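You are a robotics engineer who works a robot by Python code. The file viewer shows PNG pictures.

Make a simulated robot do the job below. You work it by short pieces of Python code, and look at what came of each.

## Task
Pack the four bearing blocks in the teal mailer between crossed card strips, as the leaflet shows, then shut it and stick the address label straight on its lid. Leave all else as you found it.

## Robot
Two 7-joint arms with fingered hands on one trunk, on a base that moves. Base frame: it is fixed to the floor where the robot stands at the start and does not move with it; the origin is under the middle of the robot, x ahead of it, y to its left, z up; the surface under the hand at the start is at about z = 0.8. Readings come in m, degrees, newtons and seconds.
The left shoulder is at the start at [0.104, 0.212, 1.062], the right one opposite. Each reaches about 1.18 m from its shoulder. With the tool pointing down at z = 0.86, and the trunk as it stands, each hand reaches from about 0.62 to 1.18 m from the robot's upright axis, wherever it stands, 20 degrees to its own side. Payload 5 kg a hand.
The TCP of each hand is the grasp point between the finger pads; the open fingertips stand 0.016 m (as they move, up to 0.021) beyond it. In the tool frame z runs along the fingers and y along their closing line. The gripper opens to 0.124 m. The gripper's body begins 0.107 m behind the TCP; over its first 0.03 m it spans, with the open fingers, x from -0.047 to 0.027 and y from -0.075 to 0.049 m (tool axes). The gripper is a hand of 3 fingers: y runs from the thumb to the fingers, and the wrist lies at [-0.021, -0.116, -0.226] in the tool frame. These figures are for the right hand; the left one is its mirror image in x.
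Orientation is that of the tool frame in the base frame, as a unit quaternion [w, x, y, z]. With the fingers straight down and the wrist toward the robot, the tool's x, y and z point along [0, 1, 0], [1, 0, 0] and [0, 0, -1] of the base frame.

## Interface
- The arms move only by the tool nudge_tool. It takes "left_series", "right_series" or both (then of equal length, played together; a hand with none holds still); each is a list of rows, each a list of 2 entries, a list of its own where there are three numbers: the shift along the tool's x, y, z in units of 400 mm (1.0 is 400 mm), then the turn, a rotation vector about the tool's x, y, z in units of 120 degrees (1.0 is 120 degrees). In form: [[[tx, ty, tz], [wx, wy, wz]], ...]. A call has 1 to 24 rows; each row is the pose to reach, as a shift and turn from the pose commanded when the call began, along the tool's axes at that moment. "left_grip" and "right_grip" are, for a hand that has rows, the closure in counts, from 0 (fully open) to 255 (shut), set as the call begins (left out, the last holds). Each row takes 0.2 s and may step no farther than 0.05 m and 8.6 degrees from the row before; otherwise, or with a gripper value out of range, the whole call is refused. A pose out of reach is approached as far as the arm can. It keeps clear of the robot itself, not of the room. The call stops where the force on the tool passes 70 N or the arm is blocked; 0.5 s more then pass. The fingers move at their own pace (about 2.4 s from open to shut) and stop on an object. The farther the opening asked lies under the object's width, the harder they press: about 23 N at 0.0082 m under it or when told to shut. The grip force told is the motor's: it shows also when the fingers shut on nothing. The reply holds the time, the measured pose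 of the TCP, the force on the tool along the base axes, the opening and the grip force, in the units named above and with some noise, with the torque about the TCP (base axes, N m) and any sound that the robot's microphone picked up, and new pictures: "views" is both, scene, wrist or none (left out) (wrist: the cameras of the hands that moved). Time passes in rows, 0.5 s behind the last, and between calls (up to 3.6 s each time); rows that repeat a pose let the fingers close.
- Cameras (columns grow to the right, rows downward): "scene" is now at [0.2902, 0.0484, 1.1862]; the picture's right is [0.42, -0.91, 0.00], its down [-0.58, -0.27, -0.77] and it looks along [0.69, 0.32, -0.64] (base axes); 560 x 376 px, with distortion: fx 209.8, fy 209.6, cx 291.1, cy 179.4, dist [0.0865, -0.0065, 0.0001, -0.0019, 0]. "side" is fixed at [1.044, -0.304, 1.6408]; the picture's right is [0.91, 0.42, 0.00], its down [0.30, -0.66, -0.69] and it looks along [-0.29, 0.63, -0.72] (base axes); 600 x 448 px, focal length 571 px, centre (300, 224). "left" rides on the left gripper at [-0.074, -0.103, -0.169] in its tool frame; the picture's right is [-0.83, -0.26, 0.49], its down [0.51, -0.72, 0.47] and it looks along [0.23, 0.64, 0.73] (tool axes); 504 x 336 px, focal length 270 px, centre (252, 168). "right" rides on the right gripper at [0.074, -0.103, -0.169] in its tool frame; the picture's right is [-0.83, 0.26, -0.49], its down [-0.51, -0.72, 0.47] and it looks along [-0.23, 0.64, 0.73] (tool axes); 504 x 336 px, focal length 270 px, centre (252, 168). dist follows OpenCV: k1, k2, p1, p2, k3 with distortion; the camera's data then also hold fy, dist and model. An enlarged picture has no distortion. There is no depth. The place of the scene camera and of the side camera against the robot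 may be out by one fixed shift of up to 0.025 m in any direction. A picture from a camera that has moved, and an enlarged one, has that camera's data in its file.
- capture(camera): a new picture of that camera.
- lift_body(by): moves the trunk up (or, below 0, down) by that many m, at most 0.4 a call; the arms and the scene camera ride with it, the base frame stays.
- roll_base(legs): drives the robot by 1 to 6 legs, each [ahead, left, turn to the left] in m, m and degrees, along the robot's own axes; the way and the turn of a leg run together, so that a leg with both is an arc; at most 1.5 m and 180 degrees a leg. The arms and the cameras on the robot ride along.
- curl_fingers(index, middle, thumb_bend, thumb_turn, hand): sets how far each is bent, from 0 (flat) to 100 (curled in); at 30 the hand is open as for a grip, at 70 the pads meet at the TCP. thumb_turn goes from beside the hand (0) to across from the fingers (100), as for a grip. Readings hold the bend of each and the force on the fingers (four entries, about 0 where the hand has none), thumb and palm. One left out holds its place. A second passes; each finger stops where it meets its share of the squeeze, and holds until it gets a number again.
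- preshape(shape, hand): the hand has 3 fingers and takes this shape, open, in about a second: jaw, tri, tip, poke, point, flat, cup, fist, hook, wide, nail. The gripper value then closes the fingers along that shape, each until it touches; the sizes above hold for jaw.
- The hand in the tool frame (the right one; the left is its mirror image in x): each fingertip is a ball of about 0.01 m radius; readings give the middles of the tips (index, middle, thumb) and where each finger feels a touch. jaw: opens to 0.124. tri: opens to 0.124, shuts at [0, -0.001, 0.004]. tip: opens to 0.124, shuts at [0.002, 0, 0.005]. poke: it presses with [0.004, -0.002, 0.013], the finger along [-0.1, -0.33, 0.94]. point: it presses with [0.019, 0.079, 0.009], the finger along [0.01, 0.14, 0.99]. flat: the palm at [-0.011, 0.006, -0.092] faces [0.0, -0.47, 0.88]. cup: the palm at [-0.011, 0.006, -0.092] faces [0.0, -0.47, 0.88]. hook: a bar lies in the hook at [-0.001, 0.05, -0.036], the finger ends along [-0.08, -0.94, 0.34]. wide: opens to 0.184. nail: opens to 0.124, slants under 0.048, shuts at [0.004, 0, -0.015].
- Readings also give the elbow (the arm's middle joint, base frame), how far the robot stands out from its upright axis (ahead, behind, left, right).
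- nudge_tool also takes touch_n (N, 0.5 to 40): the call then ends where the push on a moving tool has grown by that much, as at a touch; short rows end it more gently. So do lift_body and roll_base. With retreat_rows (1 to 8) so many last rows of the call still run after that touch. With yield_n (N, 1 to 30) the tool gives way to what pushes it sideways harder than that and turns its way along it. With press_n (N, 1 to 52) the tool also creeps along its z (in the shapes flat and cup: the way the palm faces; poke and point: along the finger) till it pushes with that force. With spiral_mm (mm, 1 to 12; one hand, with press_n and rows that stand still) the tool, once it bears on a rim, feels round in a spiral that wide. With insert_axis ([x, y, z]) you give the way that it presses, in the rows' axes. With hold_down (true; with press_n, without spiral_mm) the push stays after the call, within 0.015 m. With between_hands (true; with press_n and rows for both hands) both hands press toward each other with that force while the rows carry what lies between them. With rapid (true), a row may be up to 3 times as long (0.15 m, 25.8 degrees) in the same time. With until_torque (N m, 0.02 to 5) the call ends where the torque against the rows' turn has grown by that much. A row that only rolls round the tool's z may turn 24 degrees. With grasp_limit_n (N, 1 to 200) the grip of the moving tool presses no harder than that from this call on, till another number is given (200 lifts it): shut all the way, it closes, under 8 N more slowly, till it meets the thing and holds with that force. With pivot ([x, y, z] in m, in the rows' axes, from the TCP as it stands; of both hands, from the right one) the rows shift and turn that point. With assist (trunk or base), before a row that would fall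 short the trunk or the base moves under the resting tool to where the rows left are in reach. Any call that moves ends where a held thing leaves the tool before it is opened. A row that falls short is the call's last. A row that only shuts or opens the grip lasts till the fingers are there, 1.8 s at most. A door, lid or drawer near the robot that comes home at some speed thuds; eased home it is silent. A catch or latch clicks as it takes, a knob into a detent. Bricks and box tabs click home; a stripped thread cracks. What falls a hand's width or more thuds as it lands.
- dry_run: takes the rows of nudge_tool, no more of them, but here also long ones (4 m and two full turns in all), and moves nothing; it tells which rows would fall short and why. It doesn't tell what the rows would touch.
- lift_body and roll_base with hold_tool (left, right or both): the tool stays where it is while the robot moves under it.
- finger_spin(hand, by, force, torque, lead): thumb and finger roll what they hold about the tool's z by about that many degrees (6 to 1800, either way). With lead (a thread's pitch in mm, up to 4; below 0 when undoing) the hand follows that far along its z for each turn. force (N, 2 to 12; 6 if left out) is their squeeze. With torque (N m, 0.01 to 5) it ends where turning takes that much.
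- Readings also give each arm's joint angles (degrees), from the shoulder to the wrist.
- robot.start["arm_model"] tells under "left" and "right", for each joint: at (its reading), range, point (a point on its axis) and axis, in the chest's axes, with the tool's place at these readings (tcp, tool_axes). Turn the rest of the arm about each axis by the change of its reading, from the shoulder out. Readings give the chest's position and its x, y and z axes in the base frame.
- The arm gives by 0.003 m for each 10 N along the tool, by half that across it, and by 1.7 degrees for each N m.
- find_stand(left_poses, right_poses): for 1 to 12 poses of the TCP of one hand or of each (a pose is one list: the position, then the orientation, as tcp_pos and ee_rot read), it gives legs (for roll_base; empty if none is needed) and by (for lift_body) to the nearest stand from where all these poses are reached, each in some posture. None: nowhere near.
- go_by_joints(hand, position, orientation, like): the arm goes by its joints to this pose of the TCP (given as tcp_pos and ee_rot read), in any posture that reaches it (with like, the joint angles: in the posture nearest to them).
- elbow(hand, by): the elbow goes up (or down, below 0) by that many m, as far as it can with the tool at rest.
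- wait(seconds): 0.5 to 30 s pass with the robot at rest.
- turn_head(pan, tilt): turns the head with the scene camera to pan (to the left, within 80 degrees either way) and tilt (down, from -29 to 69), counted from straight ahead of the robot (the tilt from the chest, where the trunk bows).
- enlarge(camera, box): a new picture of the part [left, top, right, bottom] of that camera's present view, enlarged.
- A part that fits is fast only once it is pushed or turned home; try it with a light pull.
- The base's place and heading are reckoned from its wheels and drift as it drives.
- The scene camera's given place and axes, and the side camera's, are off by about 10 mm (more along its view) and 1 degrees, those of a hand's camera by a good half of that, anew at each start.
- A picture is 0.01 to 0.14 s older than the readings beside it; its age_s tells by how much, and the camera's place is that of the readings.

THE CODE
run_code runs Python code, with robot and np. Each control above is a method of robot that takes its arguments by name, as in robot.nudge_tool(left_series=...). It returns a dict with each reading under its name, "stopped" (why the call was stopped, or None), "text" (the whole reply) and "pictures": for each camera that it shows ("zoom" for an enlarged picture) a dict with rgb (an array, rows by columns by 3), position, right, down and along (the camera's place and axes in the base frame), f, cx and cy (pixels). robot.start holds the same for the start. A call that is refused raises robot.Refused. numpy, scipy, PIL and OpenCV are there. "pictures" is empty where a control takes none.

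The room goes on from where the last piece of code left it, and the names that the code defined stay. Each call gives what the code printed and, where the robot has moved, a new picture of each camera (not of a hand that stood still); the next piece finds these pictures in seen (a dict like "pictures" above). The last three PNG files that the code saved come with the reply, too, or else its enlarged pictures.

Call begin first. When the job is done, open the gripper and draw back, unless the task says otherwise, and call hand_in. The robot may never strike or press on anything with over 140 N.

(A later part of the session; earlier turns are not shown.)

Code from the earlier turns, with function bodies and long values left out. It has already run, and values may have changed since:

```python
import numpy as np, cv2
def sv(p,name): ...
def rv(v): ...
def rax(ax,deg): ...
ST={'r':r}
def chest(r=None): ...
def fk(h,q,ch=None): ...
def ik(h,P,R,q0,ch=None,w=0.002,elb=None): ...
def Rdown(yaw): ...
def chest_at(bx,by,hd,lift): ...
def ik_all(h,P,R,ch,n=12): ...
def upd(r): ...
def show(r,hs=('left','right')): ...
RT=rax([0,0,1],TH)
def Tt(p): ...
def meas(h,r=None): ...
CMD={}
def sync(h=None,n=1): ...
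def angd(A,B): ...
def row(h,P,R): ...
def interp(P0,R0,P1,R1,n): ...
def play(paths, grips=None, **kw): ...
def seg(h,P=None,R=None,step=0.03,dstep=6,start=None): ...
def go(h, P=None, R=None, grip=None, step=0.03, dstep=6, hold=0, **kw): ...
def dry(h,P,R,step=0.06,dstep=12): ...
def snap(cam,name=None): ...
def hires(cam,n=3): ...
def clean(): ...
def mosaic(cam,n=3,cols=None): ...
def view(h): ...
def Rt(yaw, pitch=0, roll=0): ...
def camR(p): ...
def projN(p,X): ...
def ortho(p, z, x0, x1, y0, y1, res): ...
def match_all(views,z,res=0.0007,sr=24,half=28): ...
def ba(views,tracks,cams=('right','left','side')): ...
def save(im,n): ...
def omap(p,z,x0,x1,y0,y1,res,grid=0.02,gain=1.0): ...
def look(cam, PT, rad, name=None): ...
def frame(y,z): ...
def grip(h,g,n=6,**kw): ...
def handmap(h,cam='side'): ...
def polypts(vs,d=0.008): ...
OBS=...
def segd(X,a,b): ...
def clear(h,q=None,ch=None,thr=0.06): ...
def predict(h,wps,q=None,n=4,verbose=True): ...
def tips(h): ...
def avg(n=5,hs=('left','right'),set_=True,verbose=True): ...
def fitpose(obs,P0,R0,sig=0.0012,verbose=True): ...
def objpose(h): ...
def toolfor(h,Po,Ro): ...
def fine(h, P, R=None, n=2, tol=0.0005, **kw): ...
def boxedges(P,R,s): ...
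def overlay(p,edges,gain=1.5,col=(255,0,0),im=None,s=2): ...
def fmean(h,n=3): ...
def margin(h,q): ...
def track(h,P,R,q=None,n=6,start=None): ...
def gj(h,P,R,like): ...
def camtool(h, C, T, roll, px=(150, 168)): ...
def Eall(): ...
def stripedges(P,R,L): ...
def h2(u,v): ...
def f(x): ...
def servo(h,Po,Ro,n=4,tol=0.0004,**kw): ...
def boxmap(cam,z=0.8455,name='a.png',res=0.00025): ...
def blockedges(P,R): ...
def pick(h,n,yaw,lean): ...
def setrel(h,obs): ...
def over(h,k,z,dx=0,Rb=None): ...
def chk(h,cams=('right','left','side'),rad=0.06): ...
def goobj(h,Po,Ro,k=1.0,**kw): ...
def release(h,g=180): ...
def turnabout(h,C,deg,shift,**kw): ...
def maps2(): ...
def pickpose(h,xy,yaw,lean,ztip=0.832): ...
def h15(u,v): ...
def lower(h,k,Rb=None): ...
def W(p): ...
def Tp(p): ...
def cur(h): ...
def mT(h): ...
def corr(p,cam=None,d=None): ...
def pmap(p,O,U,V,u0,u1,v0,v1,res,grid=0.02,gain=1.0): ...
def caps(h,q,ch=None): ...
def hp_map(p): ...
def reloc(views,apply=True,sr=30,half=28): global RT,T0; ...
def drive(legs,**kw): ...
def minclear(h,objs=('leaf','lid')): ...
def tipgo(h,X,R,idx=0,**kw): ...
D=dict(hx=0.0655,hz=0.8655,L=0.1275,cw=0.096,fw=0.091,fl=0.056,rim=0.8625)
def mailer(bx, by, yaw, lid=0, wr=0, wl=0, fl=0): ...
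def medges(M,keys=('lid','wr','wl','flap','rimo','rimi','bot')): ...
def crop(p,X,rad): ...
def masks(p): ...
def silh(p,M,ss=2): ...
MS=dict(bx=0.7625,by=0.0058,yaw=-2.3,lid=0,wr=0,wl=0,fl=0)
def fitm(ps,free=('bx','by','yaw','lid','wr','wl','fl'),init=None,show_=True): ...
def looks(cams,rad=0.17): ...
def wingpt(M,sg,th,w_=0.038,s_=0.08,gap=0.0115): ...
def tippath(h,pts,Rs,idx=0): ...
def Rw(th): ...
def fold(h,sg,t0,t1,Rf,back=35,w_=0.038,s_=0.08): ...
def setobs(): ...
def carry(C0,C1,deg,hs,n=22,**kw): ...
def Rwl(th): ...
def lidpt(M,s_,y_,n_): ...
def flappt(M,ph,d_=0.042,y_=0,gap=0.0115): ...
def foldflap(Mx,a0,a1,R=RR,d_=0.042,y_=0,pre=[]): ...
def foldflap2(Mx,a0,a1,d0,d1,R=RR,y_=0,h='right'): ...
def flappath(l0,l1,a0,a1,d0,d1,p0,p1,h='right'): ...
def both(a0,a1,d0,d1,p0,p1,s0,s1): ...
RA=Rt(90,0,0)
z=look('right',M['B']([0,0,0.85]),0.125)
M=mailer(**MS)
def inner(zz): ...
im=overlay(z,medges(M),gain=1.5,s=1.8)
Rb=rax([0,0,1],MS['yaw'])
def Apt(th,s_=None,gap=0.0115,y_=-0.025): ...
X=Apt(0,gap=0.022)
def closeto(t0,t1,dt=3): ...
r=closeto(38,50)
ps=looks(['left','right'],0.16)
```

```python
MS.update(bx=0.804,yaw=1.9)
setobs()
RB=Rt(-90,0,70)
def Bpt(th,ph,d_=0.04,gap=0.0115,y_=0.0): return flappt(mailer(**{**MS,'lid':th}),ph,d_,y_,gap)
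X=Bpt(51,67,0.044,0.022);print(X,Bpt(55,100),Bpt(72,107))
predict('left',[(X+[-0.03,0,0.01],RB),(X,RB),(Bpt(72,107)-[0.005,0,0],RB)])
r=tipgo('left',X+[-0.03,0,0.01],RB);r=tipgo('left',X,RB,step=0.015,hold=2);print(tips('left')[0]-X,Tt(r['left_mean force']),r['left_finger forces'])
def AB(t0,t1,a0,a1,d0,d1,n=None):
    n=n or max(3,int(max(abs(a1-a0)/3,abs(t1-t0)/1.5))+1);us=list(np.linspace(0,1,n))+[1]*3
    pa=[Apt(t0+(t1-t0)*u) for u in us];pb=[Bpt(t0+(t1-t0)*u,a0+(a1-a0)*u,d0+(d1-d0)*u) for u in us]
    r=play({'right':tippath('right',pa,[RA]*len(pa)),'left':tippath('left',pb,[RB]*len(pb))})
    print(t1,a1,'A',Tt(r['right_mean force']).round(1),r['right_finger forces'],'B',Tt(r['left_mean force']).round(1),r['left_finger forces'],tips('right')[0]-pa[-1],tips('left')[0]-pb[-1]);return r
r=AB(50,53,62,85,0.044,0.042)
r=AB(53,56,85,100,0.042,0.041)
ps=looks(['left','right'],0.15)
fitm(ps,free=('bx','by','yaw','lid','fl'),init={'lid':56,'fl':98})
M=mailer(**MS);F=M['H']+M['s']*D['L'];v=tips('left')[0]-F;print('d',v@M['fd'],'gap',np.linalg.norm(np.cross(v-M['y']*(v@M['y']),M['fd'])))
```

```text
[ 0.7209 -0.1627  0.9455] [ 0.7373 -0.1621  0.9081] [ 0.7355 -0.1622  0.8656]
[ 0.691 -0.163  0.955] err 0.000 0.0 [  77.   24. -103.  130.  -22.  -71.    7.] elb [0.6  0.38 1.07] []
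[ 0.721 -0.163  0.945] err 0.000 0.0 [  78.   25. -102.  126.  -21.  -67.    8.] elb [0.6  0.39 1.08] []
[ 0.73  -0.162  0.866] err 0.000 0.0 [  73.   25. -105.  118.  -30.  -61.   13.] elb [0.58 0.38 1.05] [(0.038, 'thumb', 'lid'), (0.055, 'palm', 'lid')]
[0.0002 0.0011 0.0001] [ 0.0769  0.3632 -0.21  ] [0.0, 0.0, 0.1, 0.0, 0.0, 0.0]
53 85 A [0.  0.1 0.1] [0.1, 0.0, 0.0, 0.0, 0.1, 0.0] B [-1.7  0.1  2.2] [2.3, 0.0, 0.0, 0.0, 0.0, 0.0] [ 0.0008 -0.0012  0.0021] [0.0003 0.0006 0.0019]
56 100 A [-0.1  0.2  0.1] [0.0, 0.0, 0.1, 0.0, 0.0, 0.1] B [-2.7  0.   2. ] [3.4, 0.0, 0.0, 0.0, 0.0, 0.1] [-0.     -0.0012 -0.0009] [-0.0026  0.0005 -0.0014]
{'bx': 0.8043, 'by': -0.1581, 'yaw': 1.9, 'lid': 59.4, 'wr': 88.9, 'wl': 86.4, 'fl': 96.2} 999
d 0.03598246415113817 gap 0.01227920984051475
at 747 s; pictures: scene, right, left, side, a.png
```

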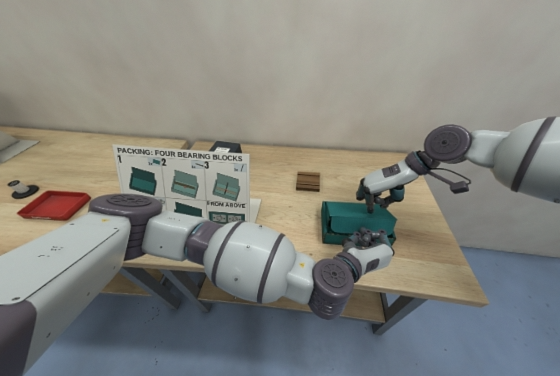

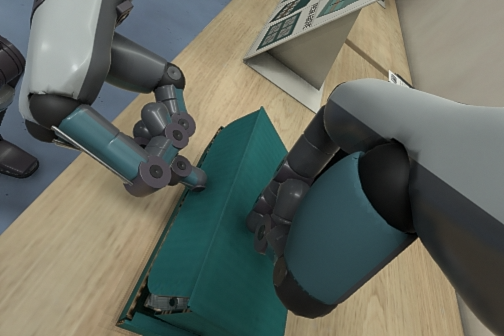

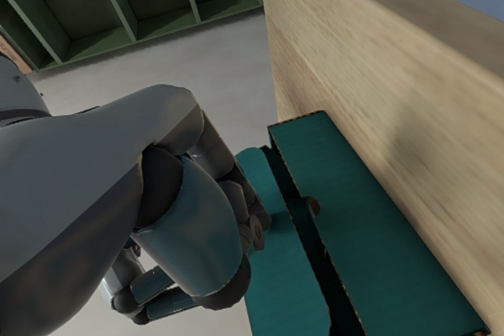

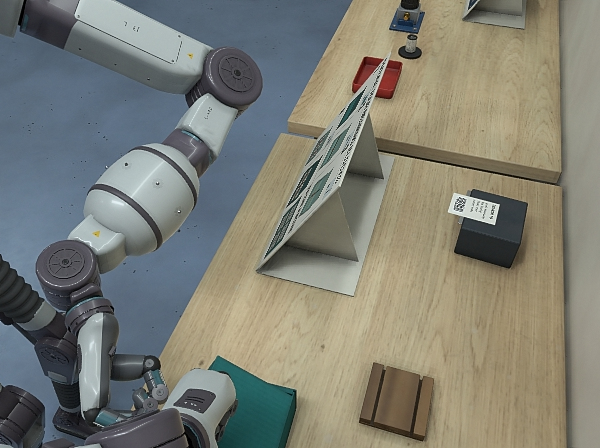

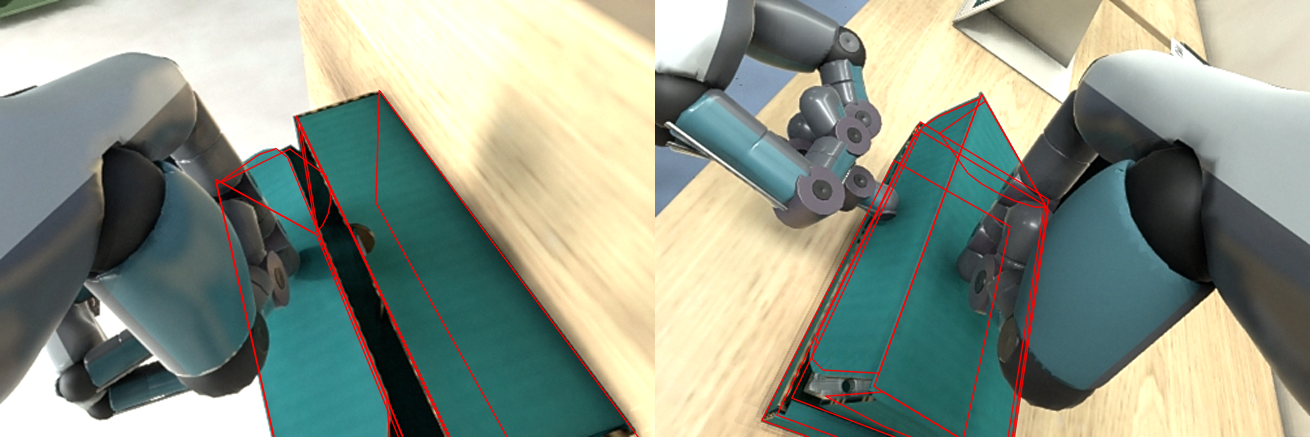

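```python
MS.update(bx=0.8042,by=-0.159)
print(tips('left')[0],Bpt(59.4,97,0.036),cur('left')[0]+cur('left')[1]@ST['r']['left_fingertips'][0])
r=AB(58.5,61.5,99,109,0.037,0.036,n=6)
ps=looks(['left','right'],0.13)
fitm(ps,free=('bx','by','yaw','lid','fl'),init={'lid':62,'fl':105})
def rep():
    M=mailer(**MS);F=M['H']+M['s']*D['L'];v=tips('left')[0]-F;print('d',v@M['fd'],'gap',np.linalg.norm(np.cross(v-M['y']*(v@M['y']),M['fd'])))
    t=F+M['fd']*D['fl'];print('tip xB',(rax([0,0,1],-MS['yaw'])@(t-M['B']([0,0,0])))[[0,2]],'r',np.linalg.norm(t-M['H']))
rep()
z=look('right',mailer(**MS)['B']([-0.06,-0.07,0.865]),0.04);save(overlay(z,[],gain=2.0,s=1.5),'b.png')
z=look('left',mailer(**MS)['B']([-0.06,0.03,0.865]),0.07);save(overlay(z,[],gain=2.0,s=1.5),'c.png')
```

```text
[ 0.7336 -0.1617  0.9035] [ 0.7346 -0.1613  0.9028] [ 0.7352 -0.1621  0.9035]
61.5 109 A [0.5 0.  0.7] [0.7, 0.0, 0.0, 0.0, 0.0, 0.0] B [-4.5  0.   1.4] [4.5, 0.0, 0.1, 0.0, 0.0, 0.1] [ 0.0009 -0.0009 -0.001 ] [-0.0005  0.0001  0.001 ]
{'bx': 0.8046, 'by': -0.1583, 'yaw': 2.5, 'lid': 62.7, 'wr': 88.9, 'wl': 86.4, 'fl': 107.5} 1150
d 0.032758476208164224 gap 0.011535996244172758
tip xB [-0.0579  0.8696] r 0.12424530215240688
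at 749 s; pictures: scene, right, left, side, a.png, b.png, c.png
```

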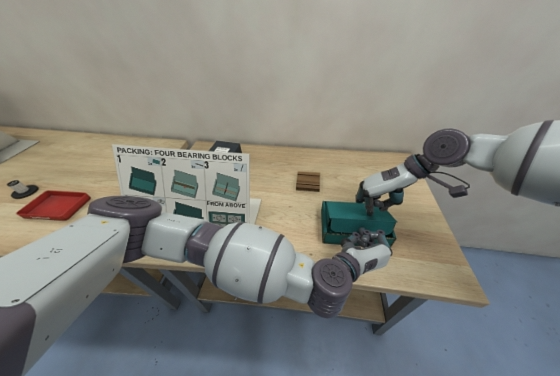

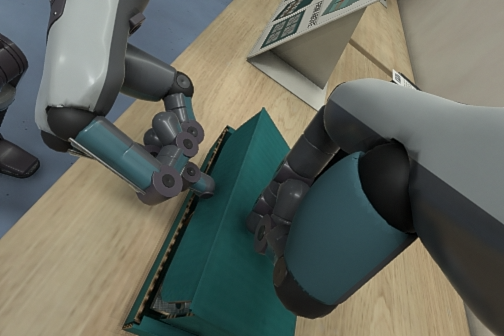

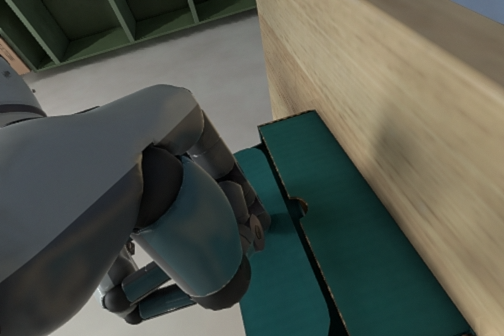

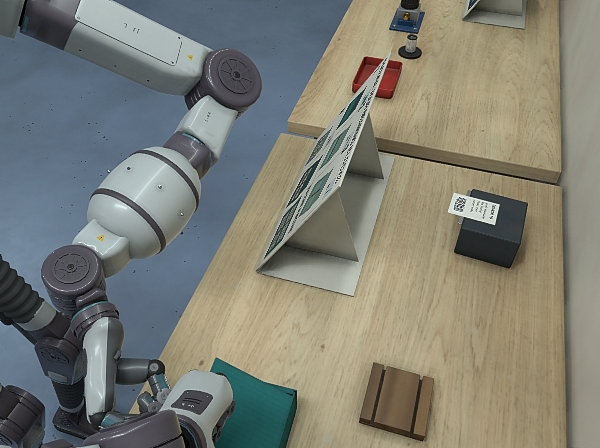

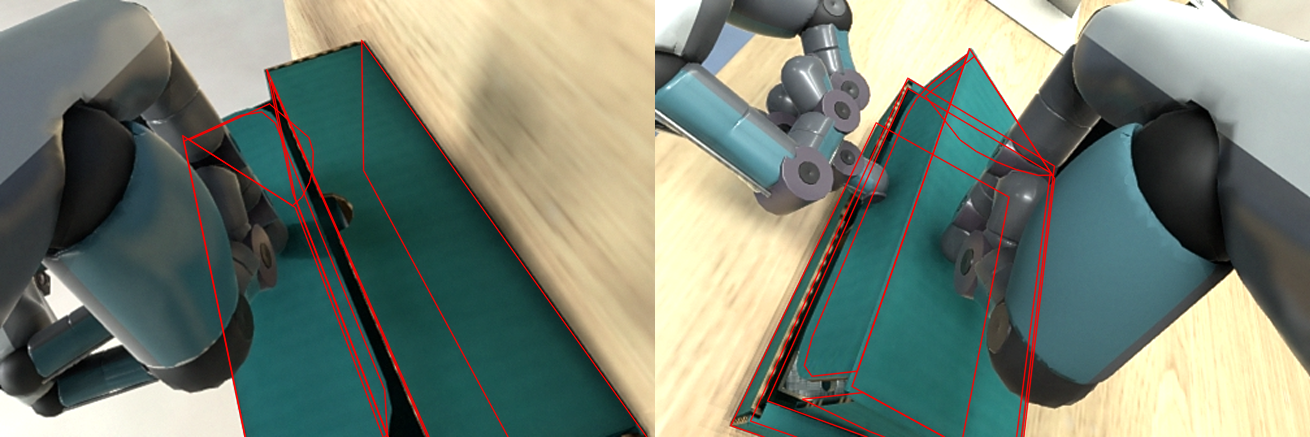

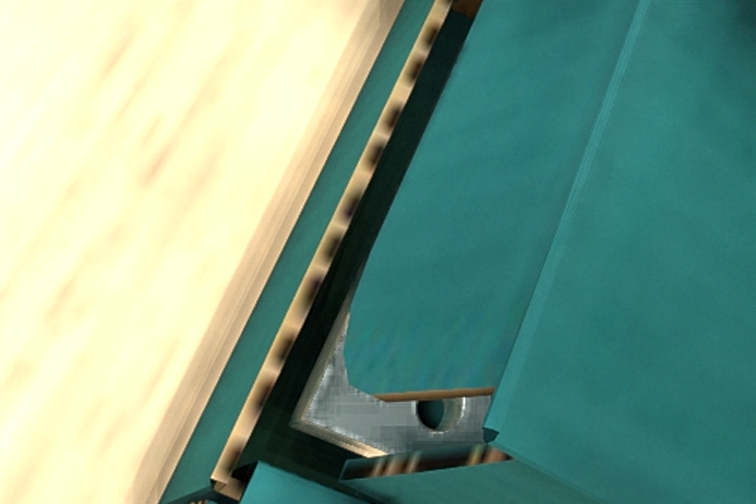

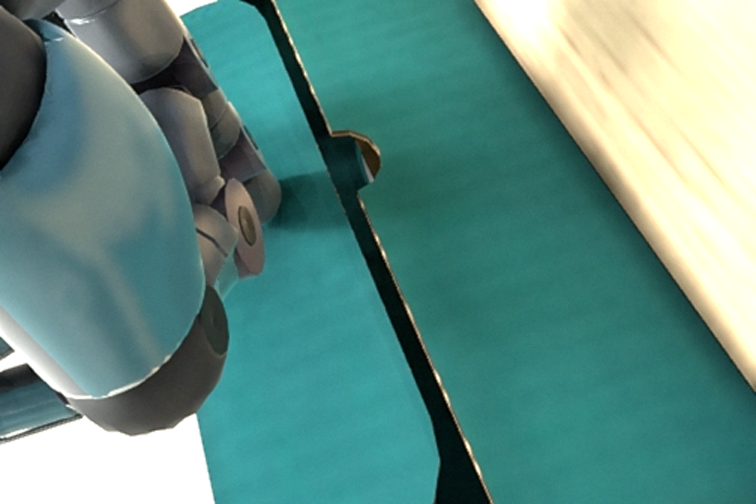

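```python
r=AB(61.5,68.5,109,108,0.036,0.035,n=8)
ps=looks(['left','right'],0.13)
fitm(ps,free=('bx','by','yaw','lid','fl'),init={'lid':69,'fl':106});rep()
z=look('right',mailer(**MS)['B']([-0.06,-0.07,0.865]),0.04);save(overlay(z,[],gain=2.0,s=1.5),'b.png')
z=look('left',mailer(**MS)['B']([-0.06,0.03,0.865]),0.07);save(overlay(z,[],gain=2.0,s=1.5),'c.png')
```

```text
68.5 108 A [-0.  -0.3  1.5] [1.6, 0.0, 0.0, 0.0, 0.0, 0.0] B [-3.1  0.8  0.6] [3.7, 0.1, 0.0, 0.1, 0.1, 0.1] [-0.001   0.0008  0.0007] [ 0.0002 -0.002   0.0005]
{'bx': 0.8075, 'by': -0.1579, 'yaw': 2.3, 'lid': 70.5, 'wr': 88.9, 'wl': 86.4, 'fl': 101.3} 922
d 0.031352493870481404 gap 0.01045056435869563
tip xB [-0.0633  0.8532] r 0.1302041595663446
at 751 s; pictures: scene, right, left, side, a.png, b.png, c.png
```

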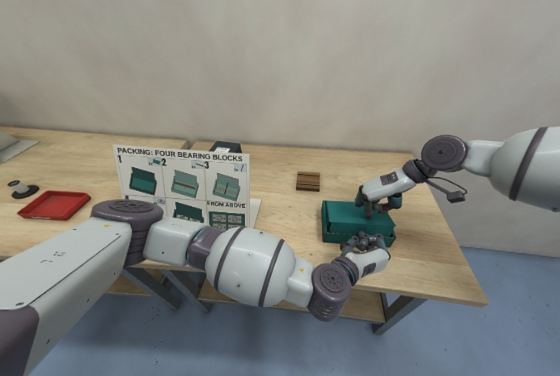

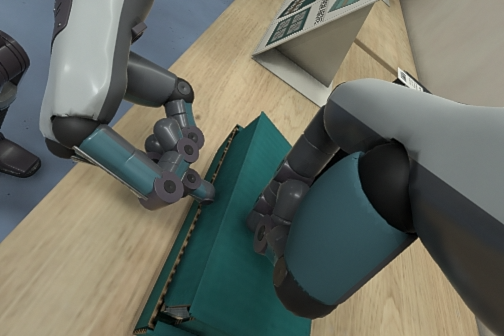

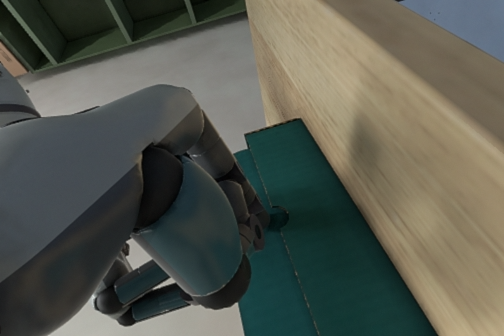

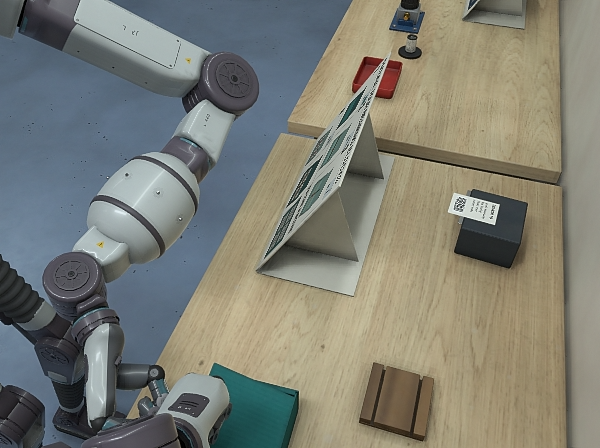

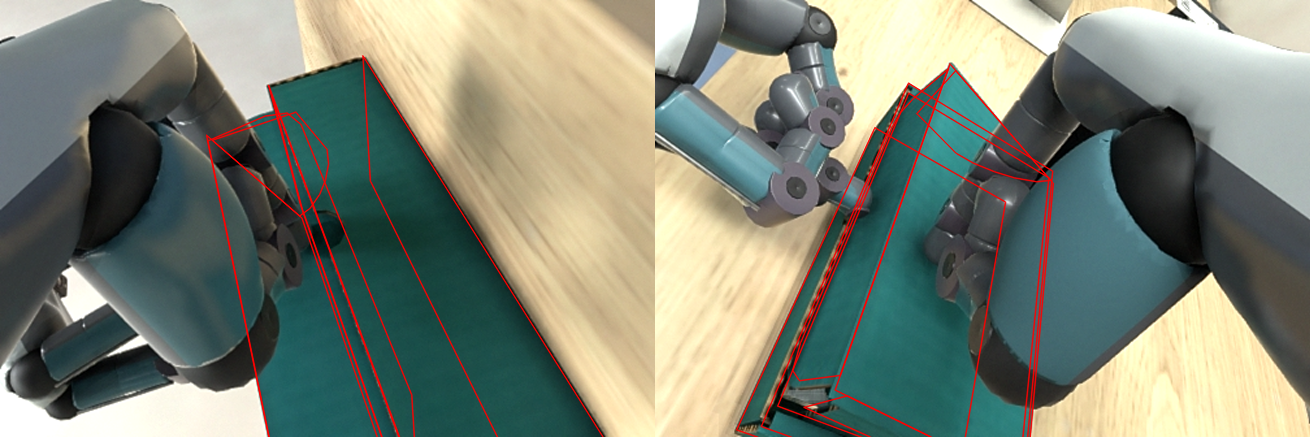

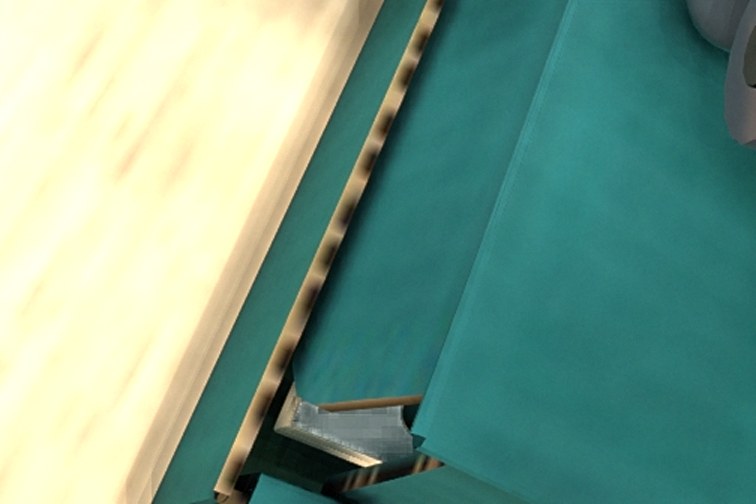

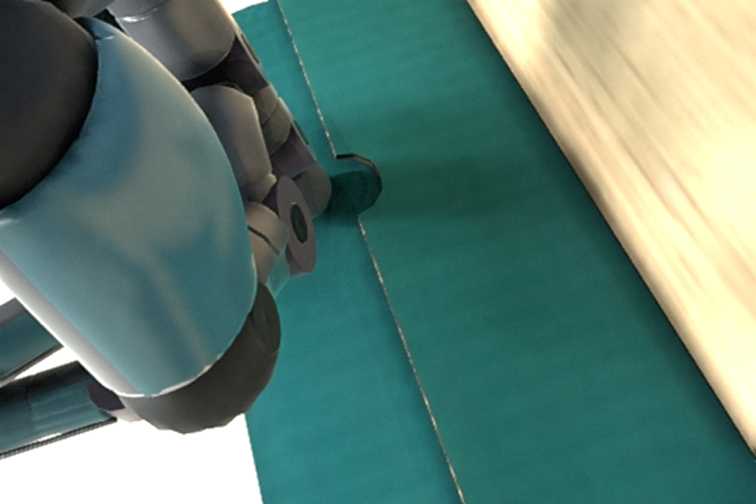

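```python
MS.update(bx=0.8062,by=-0.1585,yaw=2.2)
P,R=cur('left');r=go('left',P+[-0.01,0,0.001],R,step=0.004);r=go('left',P+[-0.04,0,0.006],R,step=0.015,hold=1);print(r['right_finger forces'],r['left_finger forces'])
r=closeto(69,75,1.5)
if r['right_finger forces'][0]<7: r=closeto(75,81,1.5)
if r['right_finger forces'][0]<7: r=closeto(81,86,1.5)
show(r,['right'])
ps=looks(['left','right'],0.13)
fitm(ps,free=('bx','by','yaw','lid'),init={'lid':86,'fl':92})
```

```text
[0.5, 0.1, 0.0, 0.0, 0.1, 0.0] [0.1, 0.1, 0.0, 0.0, 0.0, 0.0]
75 R [ 0.6 -0.3  1.9] [1.7, 0.0, 0.0, 0.1, 0.0, 0.0] [ 0.0001 -0.002  -0.0015]
81 R [ 0.5 -0.4  1.3] [1.2, 0.0, 0.1, 0.0, 0.0, 0.1] [-0.0027 -0.0005  0.0017]
86 R [0.7 0.1 1.6] [0.8, 0.0, 0.1, 0.0, 0.0, 0.0] [ 0.0015 -0.001  -0.0006]
stopped: None t 759.3
right pos [0.795, -0.0859, 0.8873] F [0.2, 0.8, 1.2] T [0.02, 0.01, 0.0] w 0.0 gf 0.0 ff [0.8, 0.0, 0.1, 0.0, 0.0, 0.0] q [101.0, 58.0, -106.0, 105.0, 113.0, -45.0, -59.0] elb [0.5767, -0.5213, 1.2706]
  | right_touch: [[0.0083, 0.0061, 0.0148], -, -]
{'bx': 0.8075, 'by': -0.1582, 'yaw': 1.9, 'lid': 87.4, 'wr': 88.9, 'wl': 86.4, 'fl': 92.0} 502
at 759 s; pictures: scene, right, left, side, a.png
```

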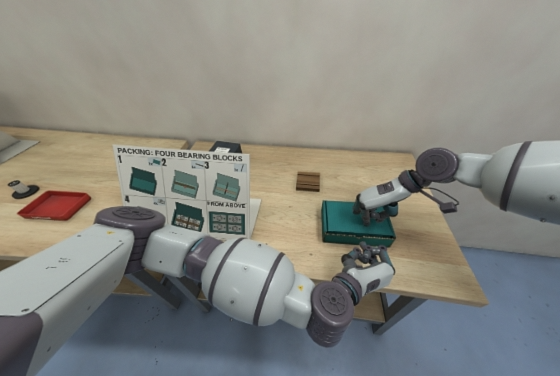

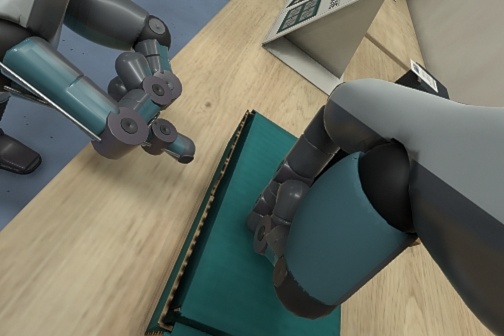

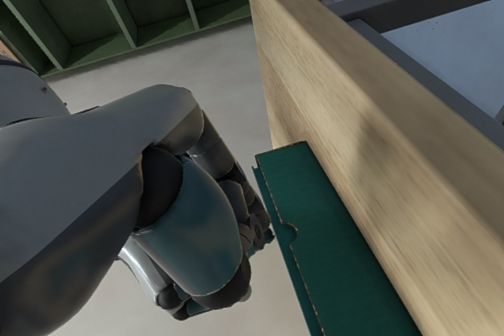

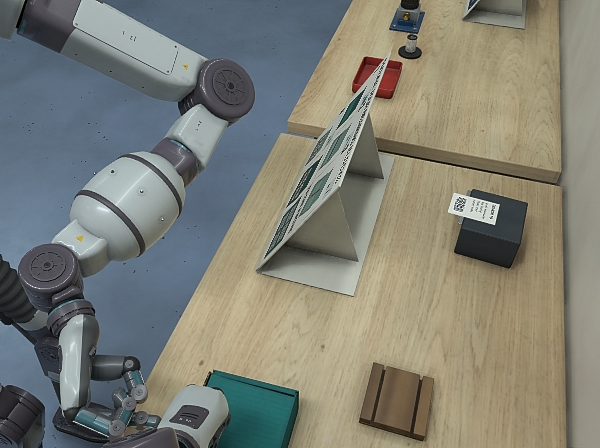

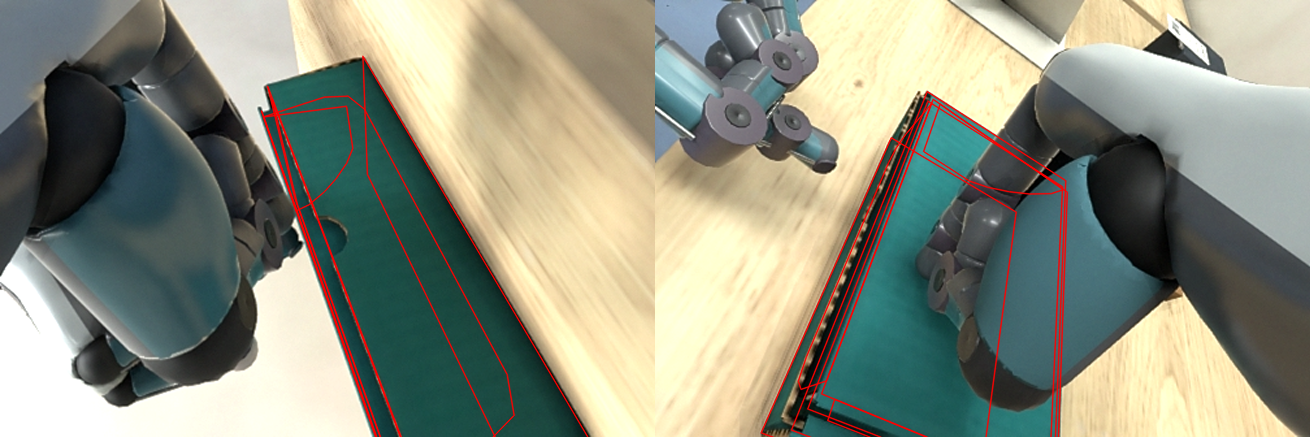

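```python
P,R=cur('right')
r=go('right',P+[0,0,-0.018],R,step=0.0015,touch_n=6);show(r,['right']);print(tips('right')[0])
r=robot.wait(seconds=0.6);upd(r);print(r['right_mean force'],r['right_finger forces'],tips('right')[0])
z0=look('left',mailer(**MS)['B']([-0.06,-0.02,0.865]),0.09)
P,R=cur('right');r=go('right',P+[0,0,0.008],R,step=0.002);r=go('right',P+[0,0,0.04],R,step=0.01,hold=2);show(r,['right'])
z1=look('left',mailer(**MS)['B']([-0.06,-0.02,0.865]),0.09)
save(np.hstack([overlay(z,[],gain=2.0,s=1.5) for z in (z0,z1)]),'a.png')
```

```text
STOP stopped in row 10 (right hand): the force on the tool changed by as much as was asked; the commanded pose now lies on the row's line, as far along as the tool got
stopped: stopped in row 10 (right hand): the force on the tool changed by as much as was asked; the commanded pose now lies on the row's line, as far along as the tool got t 761.8
right pos [0.7943, -0.086, 0.8774] F [0.2, -1.3, 0.6] T [0.03, 0.03, 0.0] w 0.0 gf 0.0 ff [0.5, 0.1, 0.0, 0.0, 0.1, 0.1] q [101.0, 57.0, -107.0, 104.0, 114.0, -44.0, -60.0] elb [0.5812, -0.5221, 1.2705]
  | right_touch: [[0.0079, 0.0028, 0.0156], -, -]
[ 0.7724 -0.1867  0.8745]
[0.04, 0.14, 1.41] [2.2, 0.0, 0.1, 0.0, 0.0, 0.0] [ 0.7725 -0.1863  0.8752]
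stopped: None t 765.1
right pos [0.7938, -0.0851, 0.9173] F [0.3, 0.2, 0.6] T [-0.01, 0.0, 0.02] w 0.0 gf 0.0 ff [0.1, 0.1, 0.0, 0.0, 0.1, 0.0] q [103.0, 59.0, -105.0, 106.0, 114.0, -47.0, -58.0] elb [0.572, -0.5293, 1.2839]
at 765 s; pictures: scene, right, side, a.png
```

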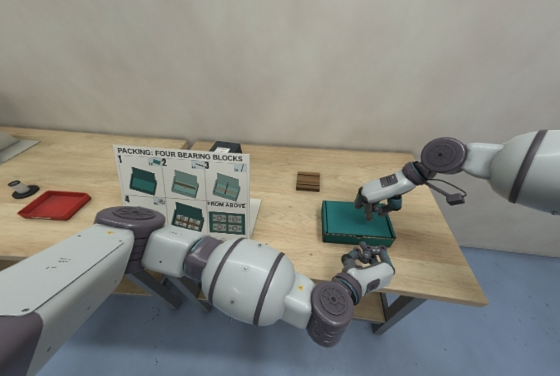

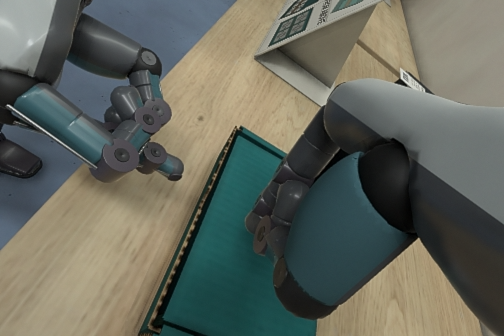

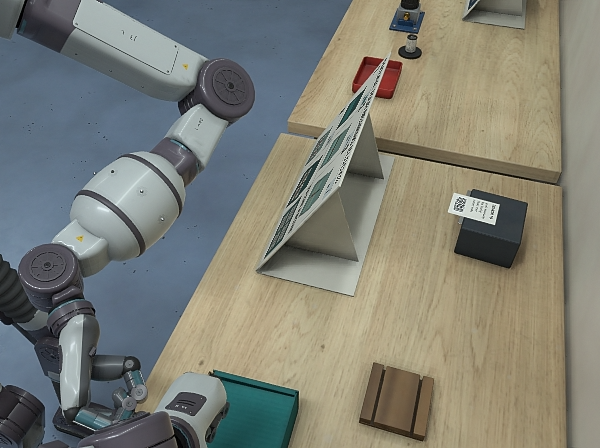

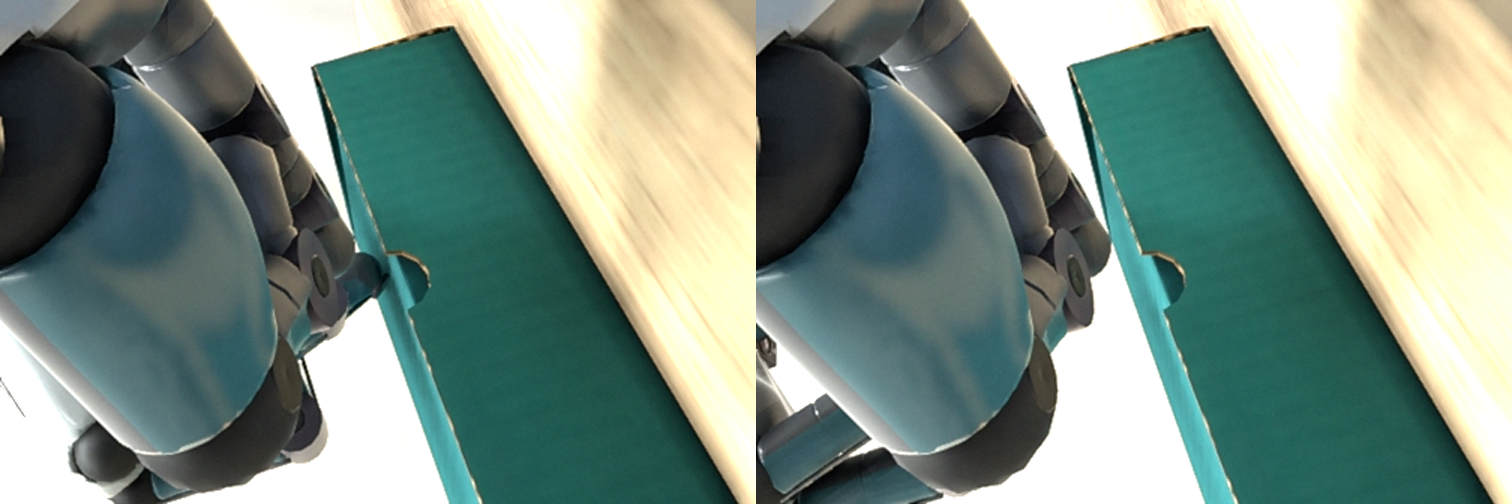

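```python
MS.update(lid=91,fl=90);setobs()
r=go('left',np.array([0.68,-0.12,0.96]),RB)
r=go('right',np.array([0.88,-0.24,1.02]),RA,hold=1)
z=look('right',mailer(**MS)['B']([0,0,0.86]),0.14)
fitm([z,look('left',mailer(**MS)['B']([0,0,0.86]),0.14)],free=('bx','by','yaw'))
save(overlay(z,[],gain=1.7,s=1.8),'b.png')
r=robot.capture(camera='scene');zz=robot.enlarge(camera='scene',box=[100,135,270,250])['pictures']['zoom'];sv(zz,'c.png')
```

```text
{'bx': 0.8071, 'by': -0.1596, 'yaw': 2.0, 'lid': 91.0, 'wr': 88.9, 'wl': 86.4, 'fl': 90.0} 1248
at 768 s; pictures: scene, right, left, side, a.png, b.png, c.png
```

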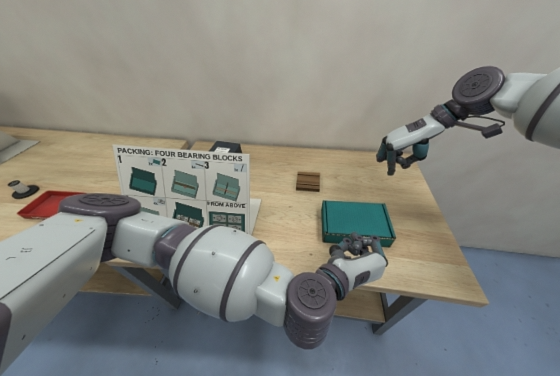

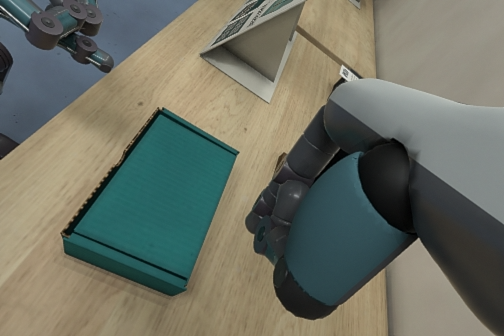

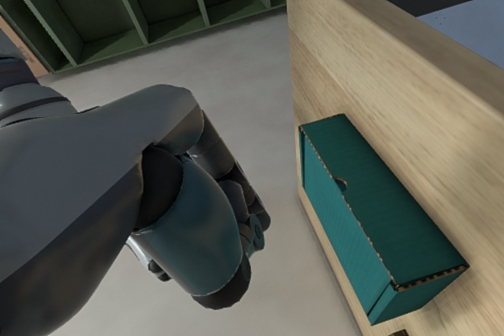

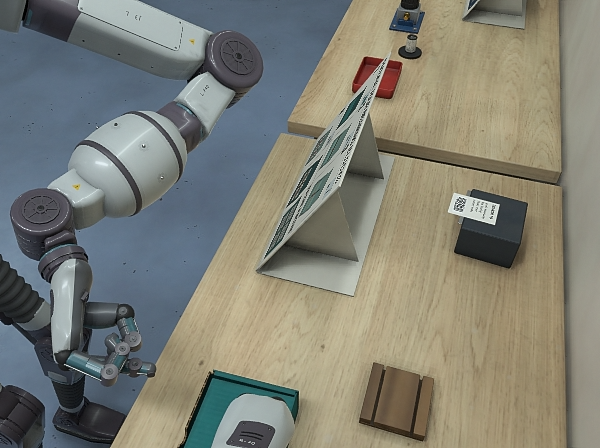

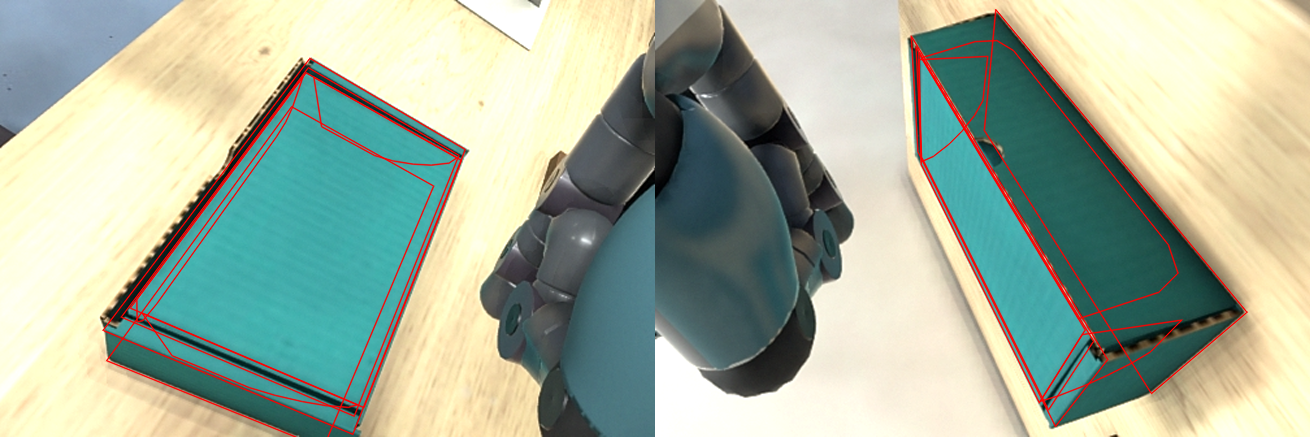

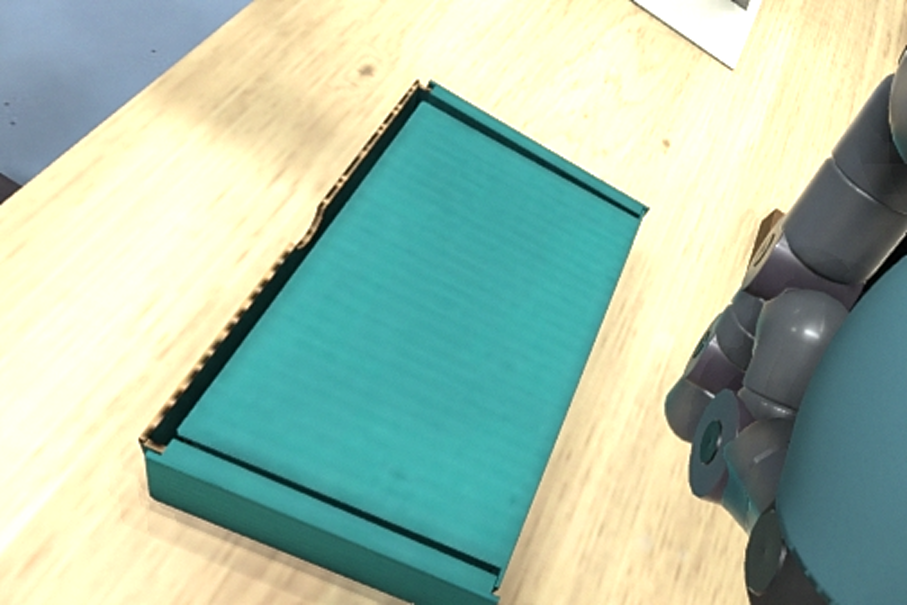

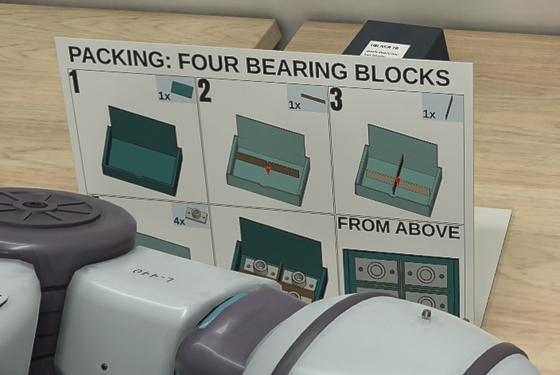

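```python
q=predict('left',[(np.array([0.66,-0.05,1.08]),Rt(-90,0,50)),(np.array([0.70,0.05,1.2]),Rt(-70,0,10)),(np.array([0.72,0.2,1.25]),Rt(-30,0,0))],n=6)
for P,R in [(np.array([0.66,-0.05,1.08]),Rt(-90,0,50)),(np.array([0.70,0.05,1.2]),Rt(-70,0,10)),(np.array([0.72,0.2,1.25]),Rt(-30,0,0))]:
    r=go('left',P,R,step=0.04,dstep=8);print(np.round(r['left_joint angles']),Tp(r['left_elbow']).round(2),clear('left'))
r=go('right',np.array([0.83,-0.32,1.04]),Rt(10,0,15),step=0.04,dstep=8)
r=grip('right',0,n=3);r=upd(robot.preshape(shape='jaw',hand='right'));r=grip('right',100,n=6)
print(r['right_bend'],r['right_fingertips'],r['right_grip_width']);show(r)
```

```text
[ 0.66 -0.05  1.08] err 0.025 5.2 [ 127.   31. -120.  143.   21.  -53.   35.] elb [0.63 0.44 1.44] []
[0.7  0.05 1.2 ] err 0.000 0.0 [ 163.   41. -137.  133.  102.  -26.    6.] elb [0.46 0.51 1.61] []
[0.72 0.2  1.25] err 0.000 0.0 [ 169.   62. -136.  132.   94.  -50.   36.] elb [0.36 0.63 1.52] []
OFF left [ 0.0091 -0.0295 -0.0521] 8.410948676750461
[ 84.  36. -96. 144.  -0. -71.   6.] [0.59 0.47 1.15] []
OFF left [-0.0293 -0.1275 -0.1703] 51.25659253391477
[ 84.  36. -96. 144.   1. -71.   6.] [0.59 0.47 1.15] []
OFF left [-0.05   -0.2781 -0.2182] 80.35619057077545
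[ 85.  36. -95. 144.   2. -71.   7.] [0.6  0.46 1.15] []
[46.0, 46.0, 46.0, 99.0] [[0.0094, 0.0472, 0.0049], [-0.0159, 0.0467, 0.0045], [-0.0006, -0.0478, 0.0036]] 0.0753
stopped: None t 777.4
left pos [0.6744, 0.0089, 1.0311] F [-0.3, 0.0, -0.9] T [0.0, 0.02, 0.01] w 0.0001 gf 0.1 ff [0.0, 0.0, 0.0, 0.0, 0.0, 0.0] q [84.0, 36.0, -95.0, 144.0, 2.0, -71.0, 7.0] elb [0.5291, 0.5403, 1.155]
right pos [0.8631, -0.2112, 1.0396] F [0.4, 0.5, 0.7] T [-0.05, 0.0, -0.01] w 0.0753 gf 0.1 ff [0.0, 0.1, 0.0, 0.0, 0.0, 0.1] q [119.0, 77.0, -111.0, 116.0, 76.0, -41.0, 41.0] elb [0.45, -0.6125, 1.3353]
at 777 s; pictures: scene, right, left, side
```

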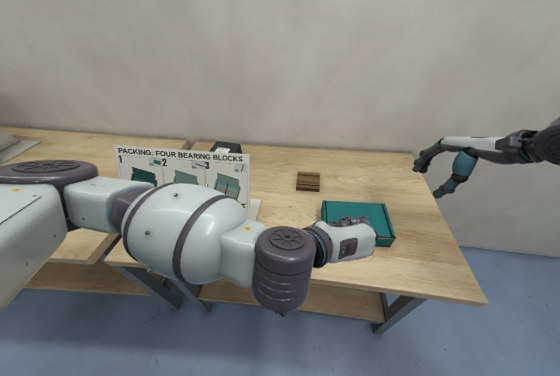

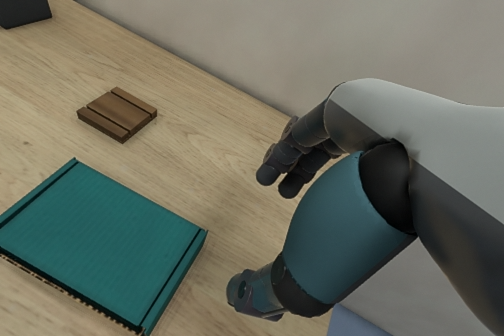

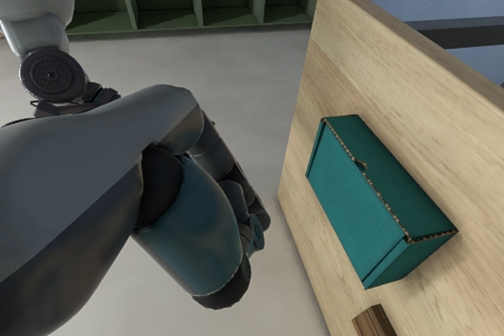

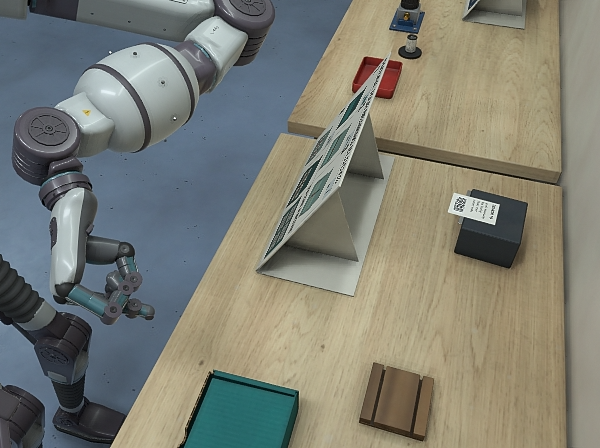

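```python
def route(h,wps,step=0.04,dstep=8,minc=0.02,n=6):
    q=np.array(ST['r'][h+'_joint angles']);P0,R0=CMD[h]
    for P,R in wps:
        for p,r_ in interp(P0,R0,W(P),RT@R,n):
            q,e,a,pts=ik(h,p,r_,q);c_=clear(h,q)
            if e>0.002 or a>1 or (c_ and c_[0][0]<minc): print('NO GO',np.round(P,3),e,a,q.round(0),c_[:3]);return None
        P0,R0=W(P),RT@R
    for P,R in wps:
        r=go(h,np.array(P),R,step=step,dstep=dstep);print(h,np.round(r[h+'_joint angles']),Tp(r[h+'_elbow']).round(2),clear(h))
        if r['stopped'] or np.linalg.norm(mT(h)[0]-P)>0.008:print('HALT');return None
    return r
r=route('left',[(np.array([0.74,-0.09,1.10]),Rt(-90,0,45)),(np.array([0.73,-0.03,1.18]),Rt(-90,0,0)),(np.array([0.76,0.12,1.22]),Rt(-25,10,0))])
```

```text
left [ 98.  36. -86. 135.  35. -61.   3.] [0.63 0.47 1.25] []
left [107.  40. -78. 116. 104. -64. -16.] [0.61 0.5  1.32] []
left [119.  53. -84. 123.  84. -80.  47.] [0.53 0.58 1.38] []
at 783 s; pictures: scene, left, side
```

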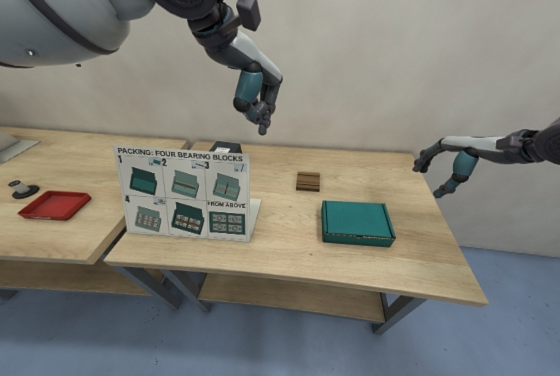

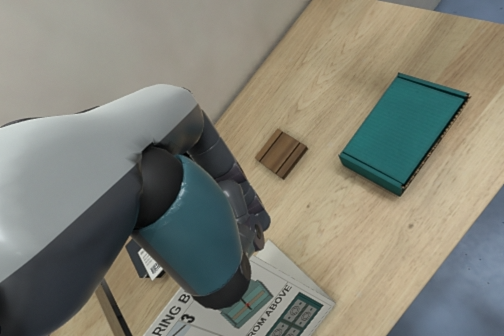

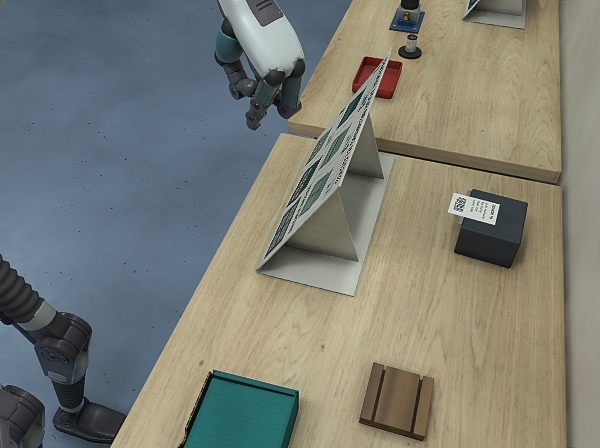

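```python
RP=Rt(-4,0,30)
OBS['lid']=np.array([[0,0,0.]])
r=route('right',[(np.array([0.815,-0.32,0.93]),RP),(np.array([0.812,-0.31,0.838]),RP)],minc=0.005)
print(tips('right'))
if r:
    r=go('right',np.array([0.811,-0.27,0.838]),RP,step=0.005,hold=2);print(Tt(r['right_mean force']),r['right_finger forces'])
    r=go('right',np.array([0.788,-0.19,0.838]),Rt(-5.5,0,30),step=0.008,hold=2);print(Tt(r['right_mean force']),r['right_finger forces'])
    MS.update(bx=0.786,by=-0.066,yaw=0)
    fitm(looks(['left','right','side'],0.15),free=('bx','by','yaw'))
```

```text
right [ 106.   78. -115.  114.   57.  -21.   70.] [ 0.36 -0.67  1.3 ] []
right [  90.   73. -108.  109.   37.  -16.   86.] [ 0.39 -0.66  1.26] []
[[ 0.8581 -0.3038  0.838 ]
 [ 0.8561 -0.3258  0.8257]
 [ 0.7617 -0.3055  0.834 ]]
[-0.1622 -1.3403 -0.44  ] [0.2, 0.1, 0.1, 0.0, 1.5, 0.1]
[ 0.9126 -1.8414 -0.14  ] [1.4, 0.0, 0.0, 0.1, 0.0, 0.0]
{'bx': 0.7932, 'by': -0.065, 'yaw': -1.3, 'lid': 91.0, 'wr': 88.9, 'wl': 86.4, 'fl': 90.0} 1507
at 790 s; pictures: scene, right, side
```

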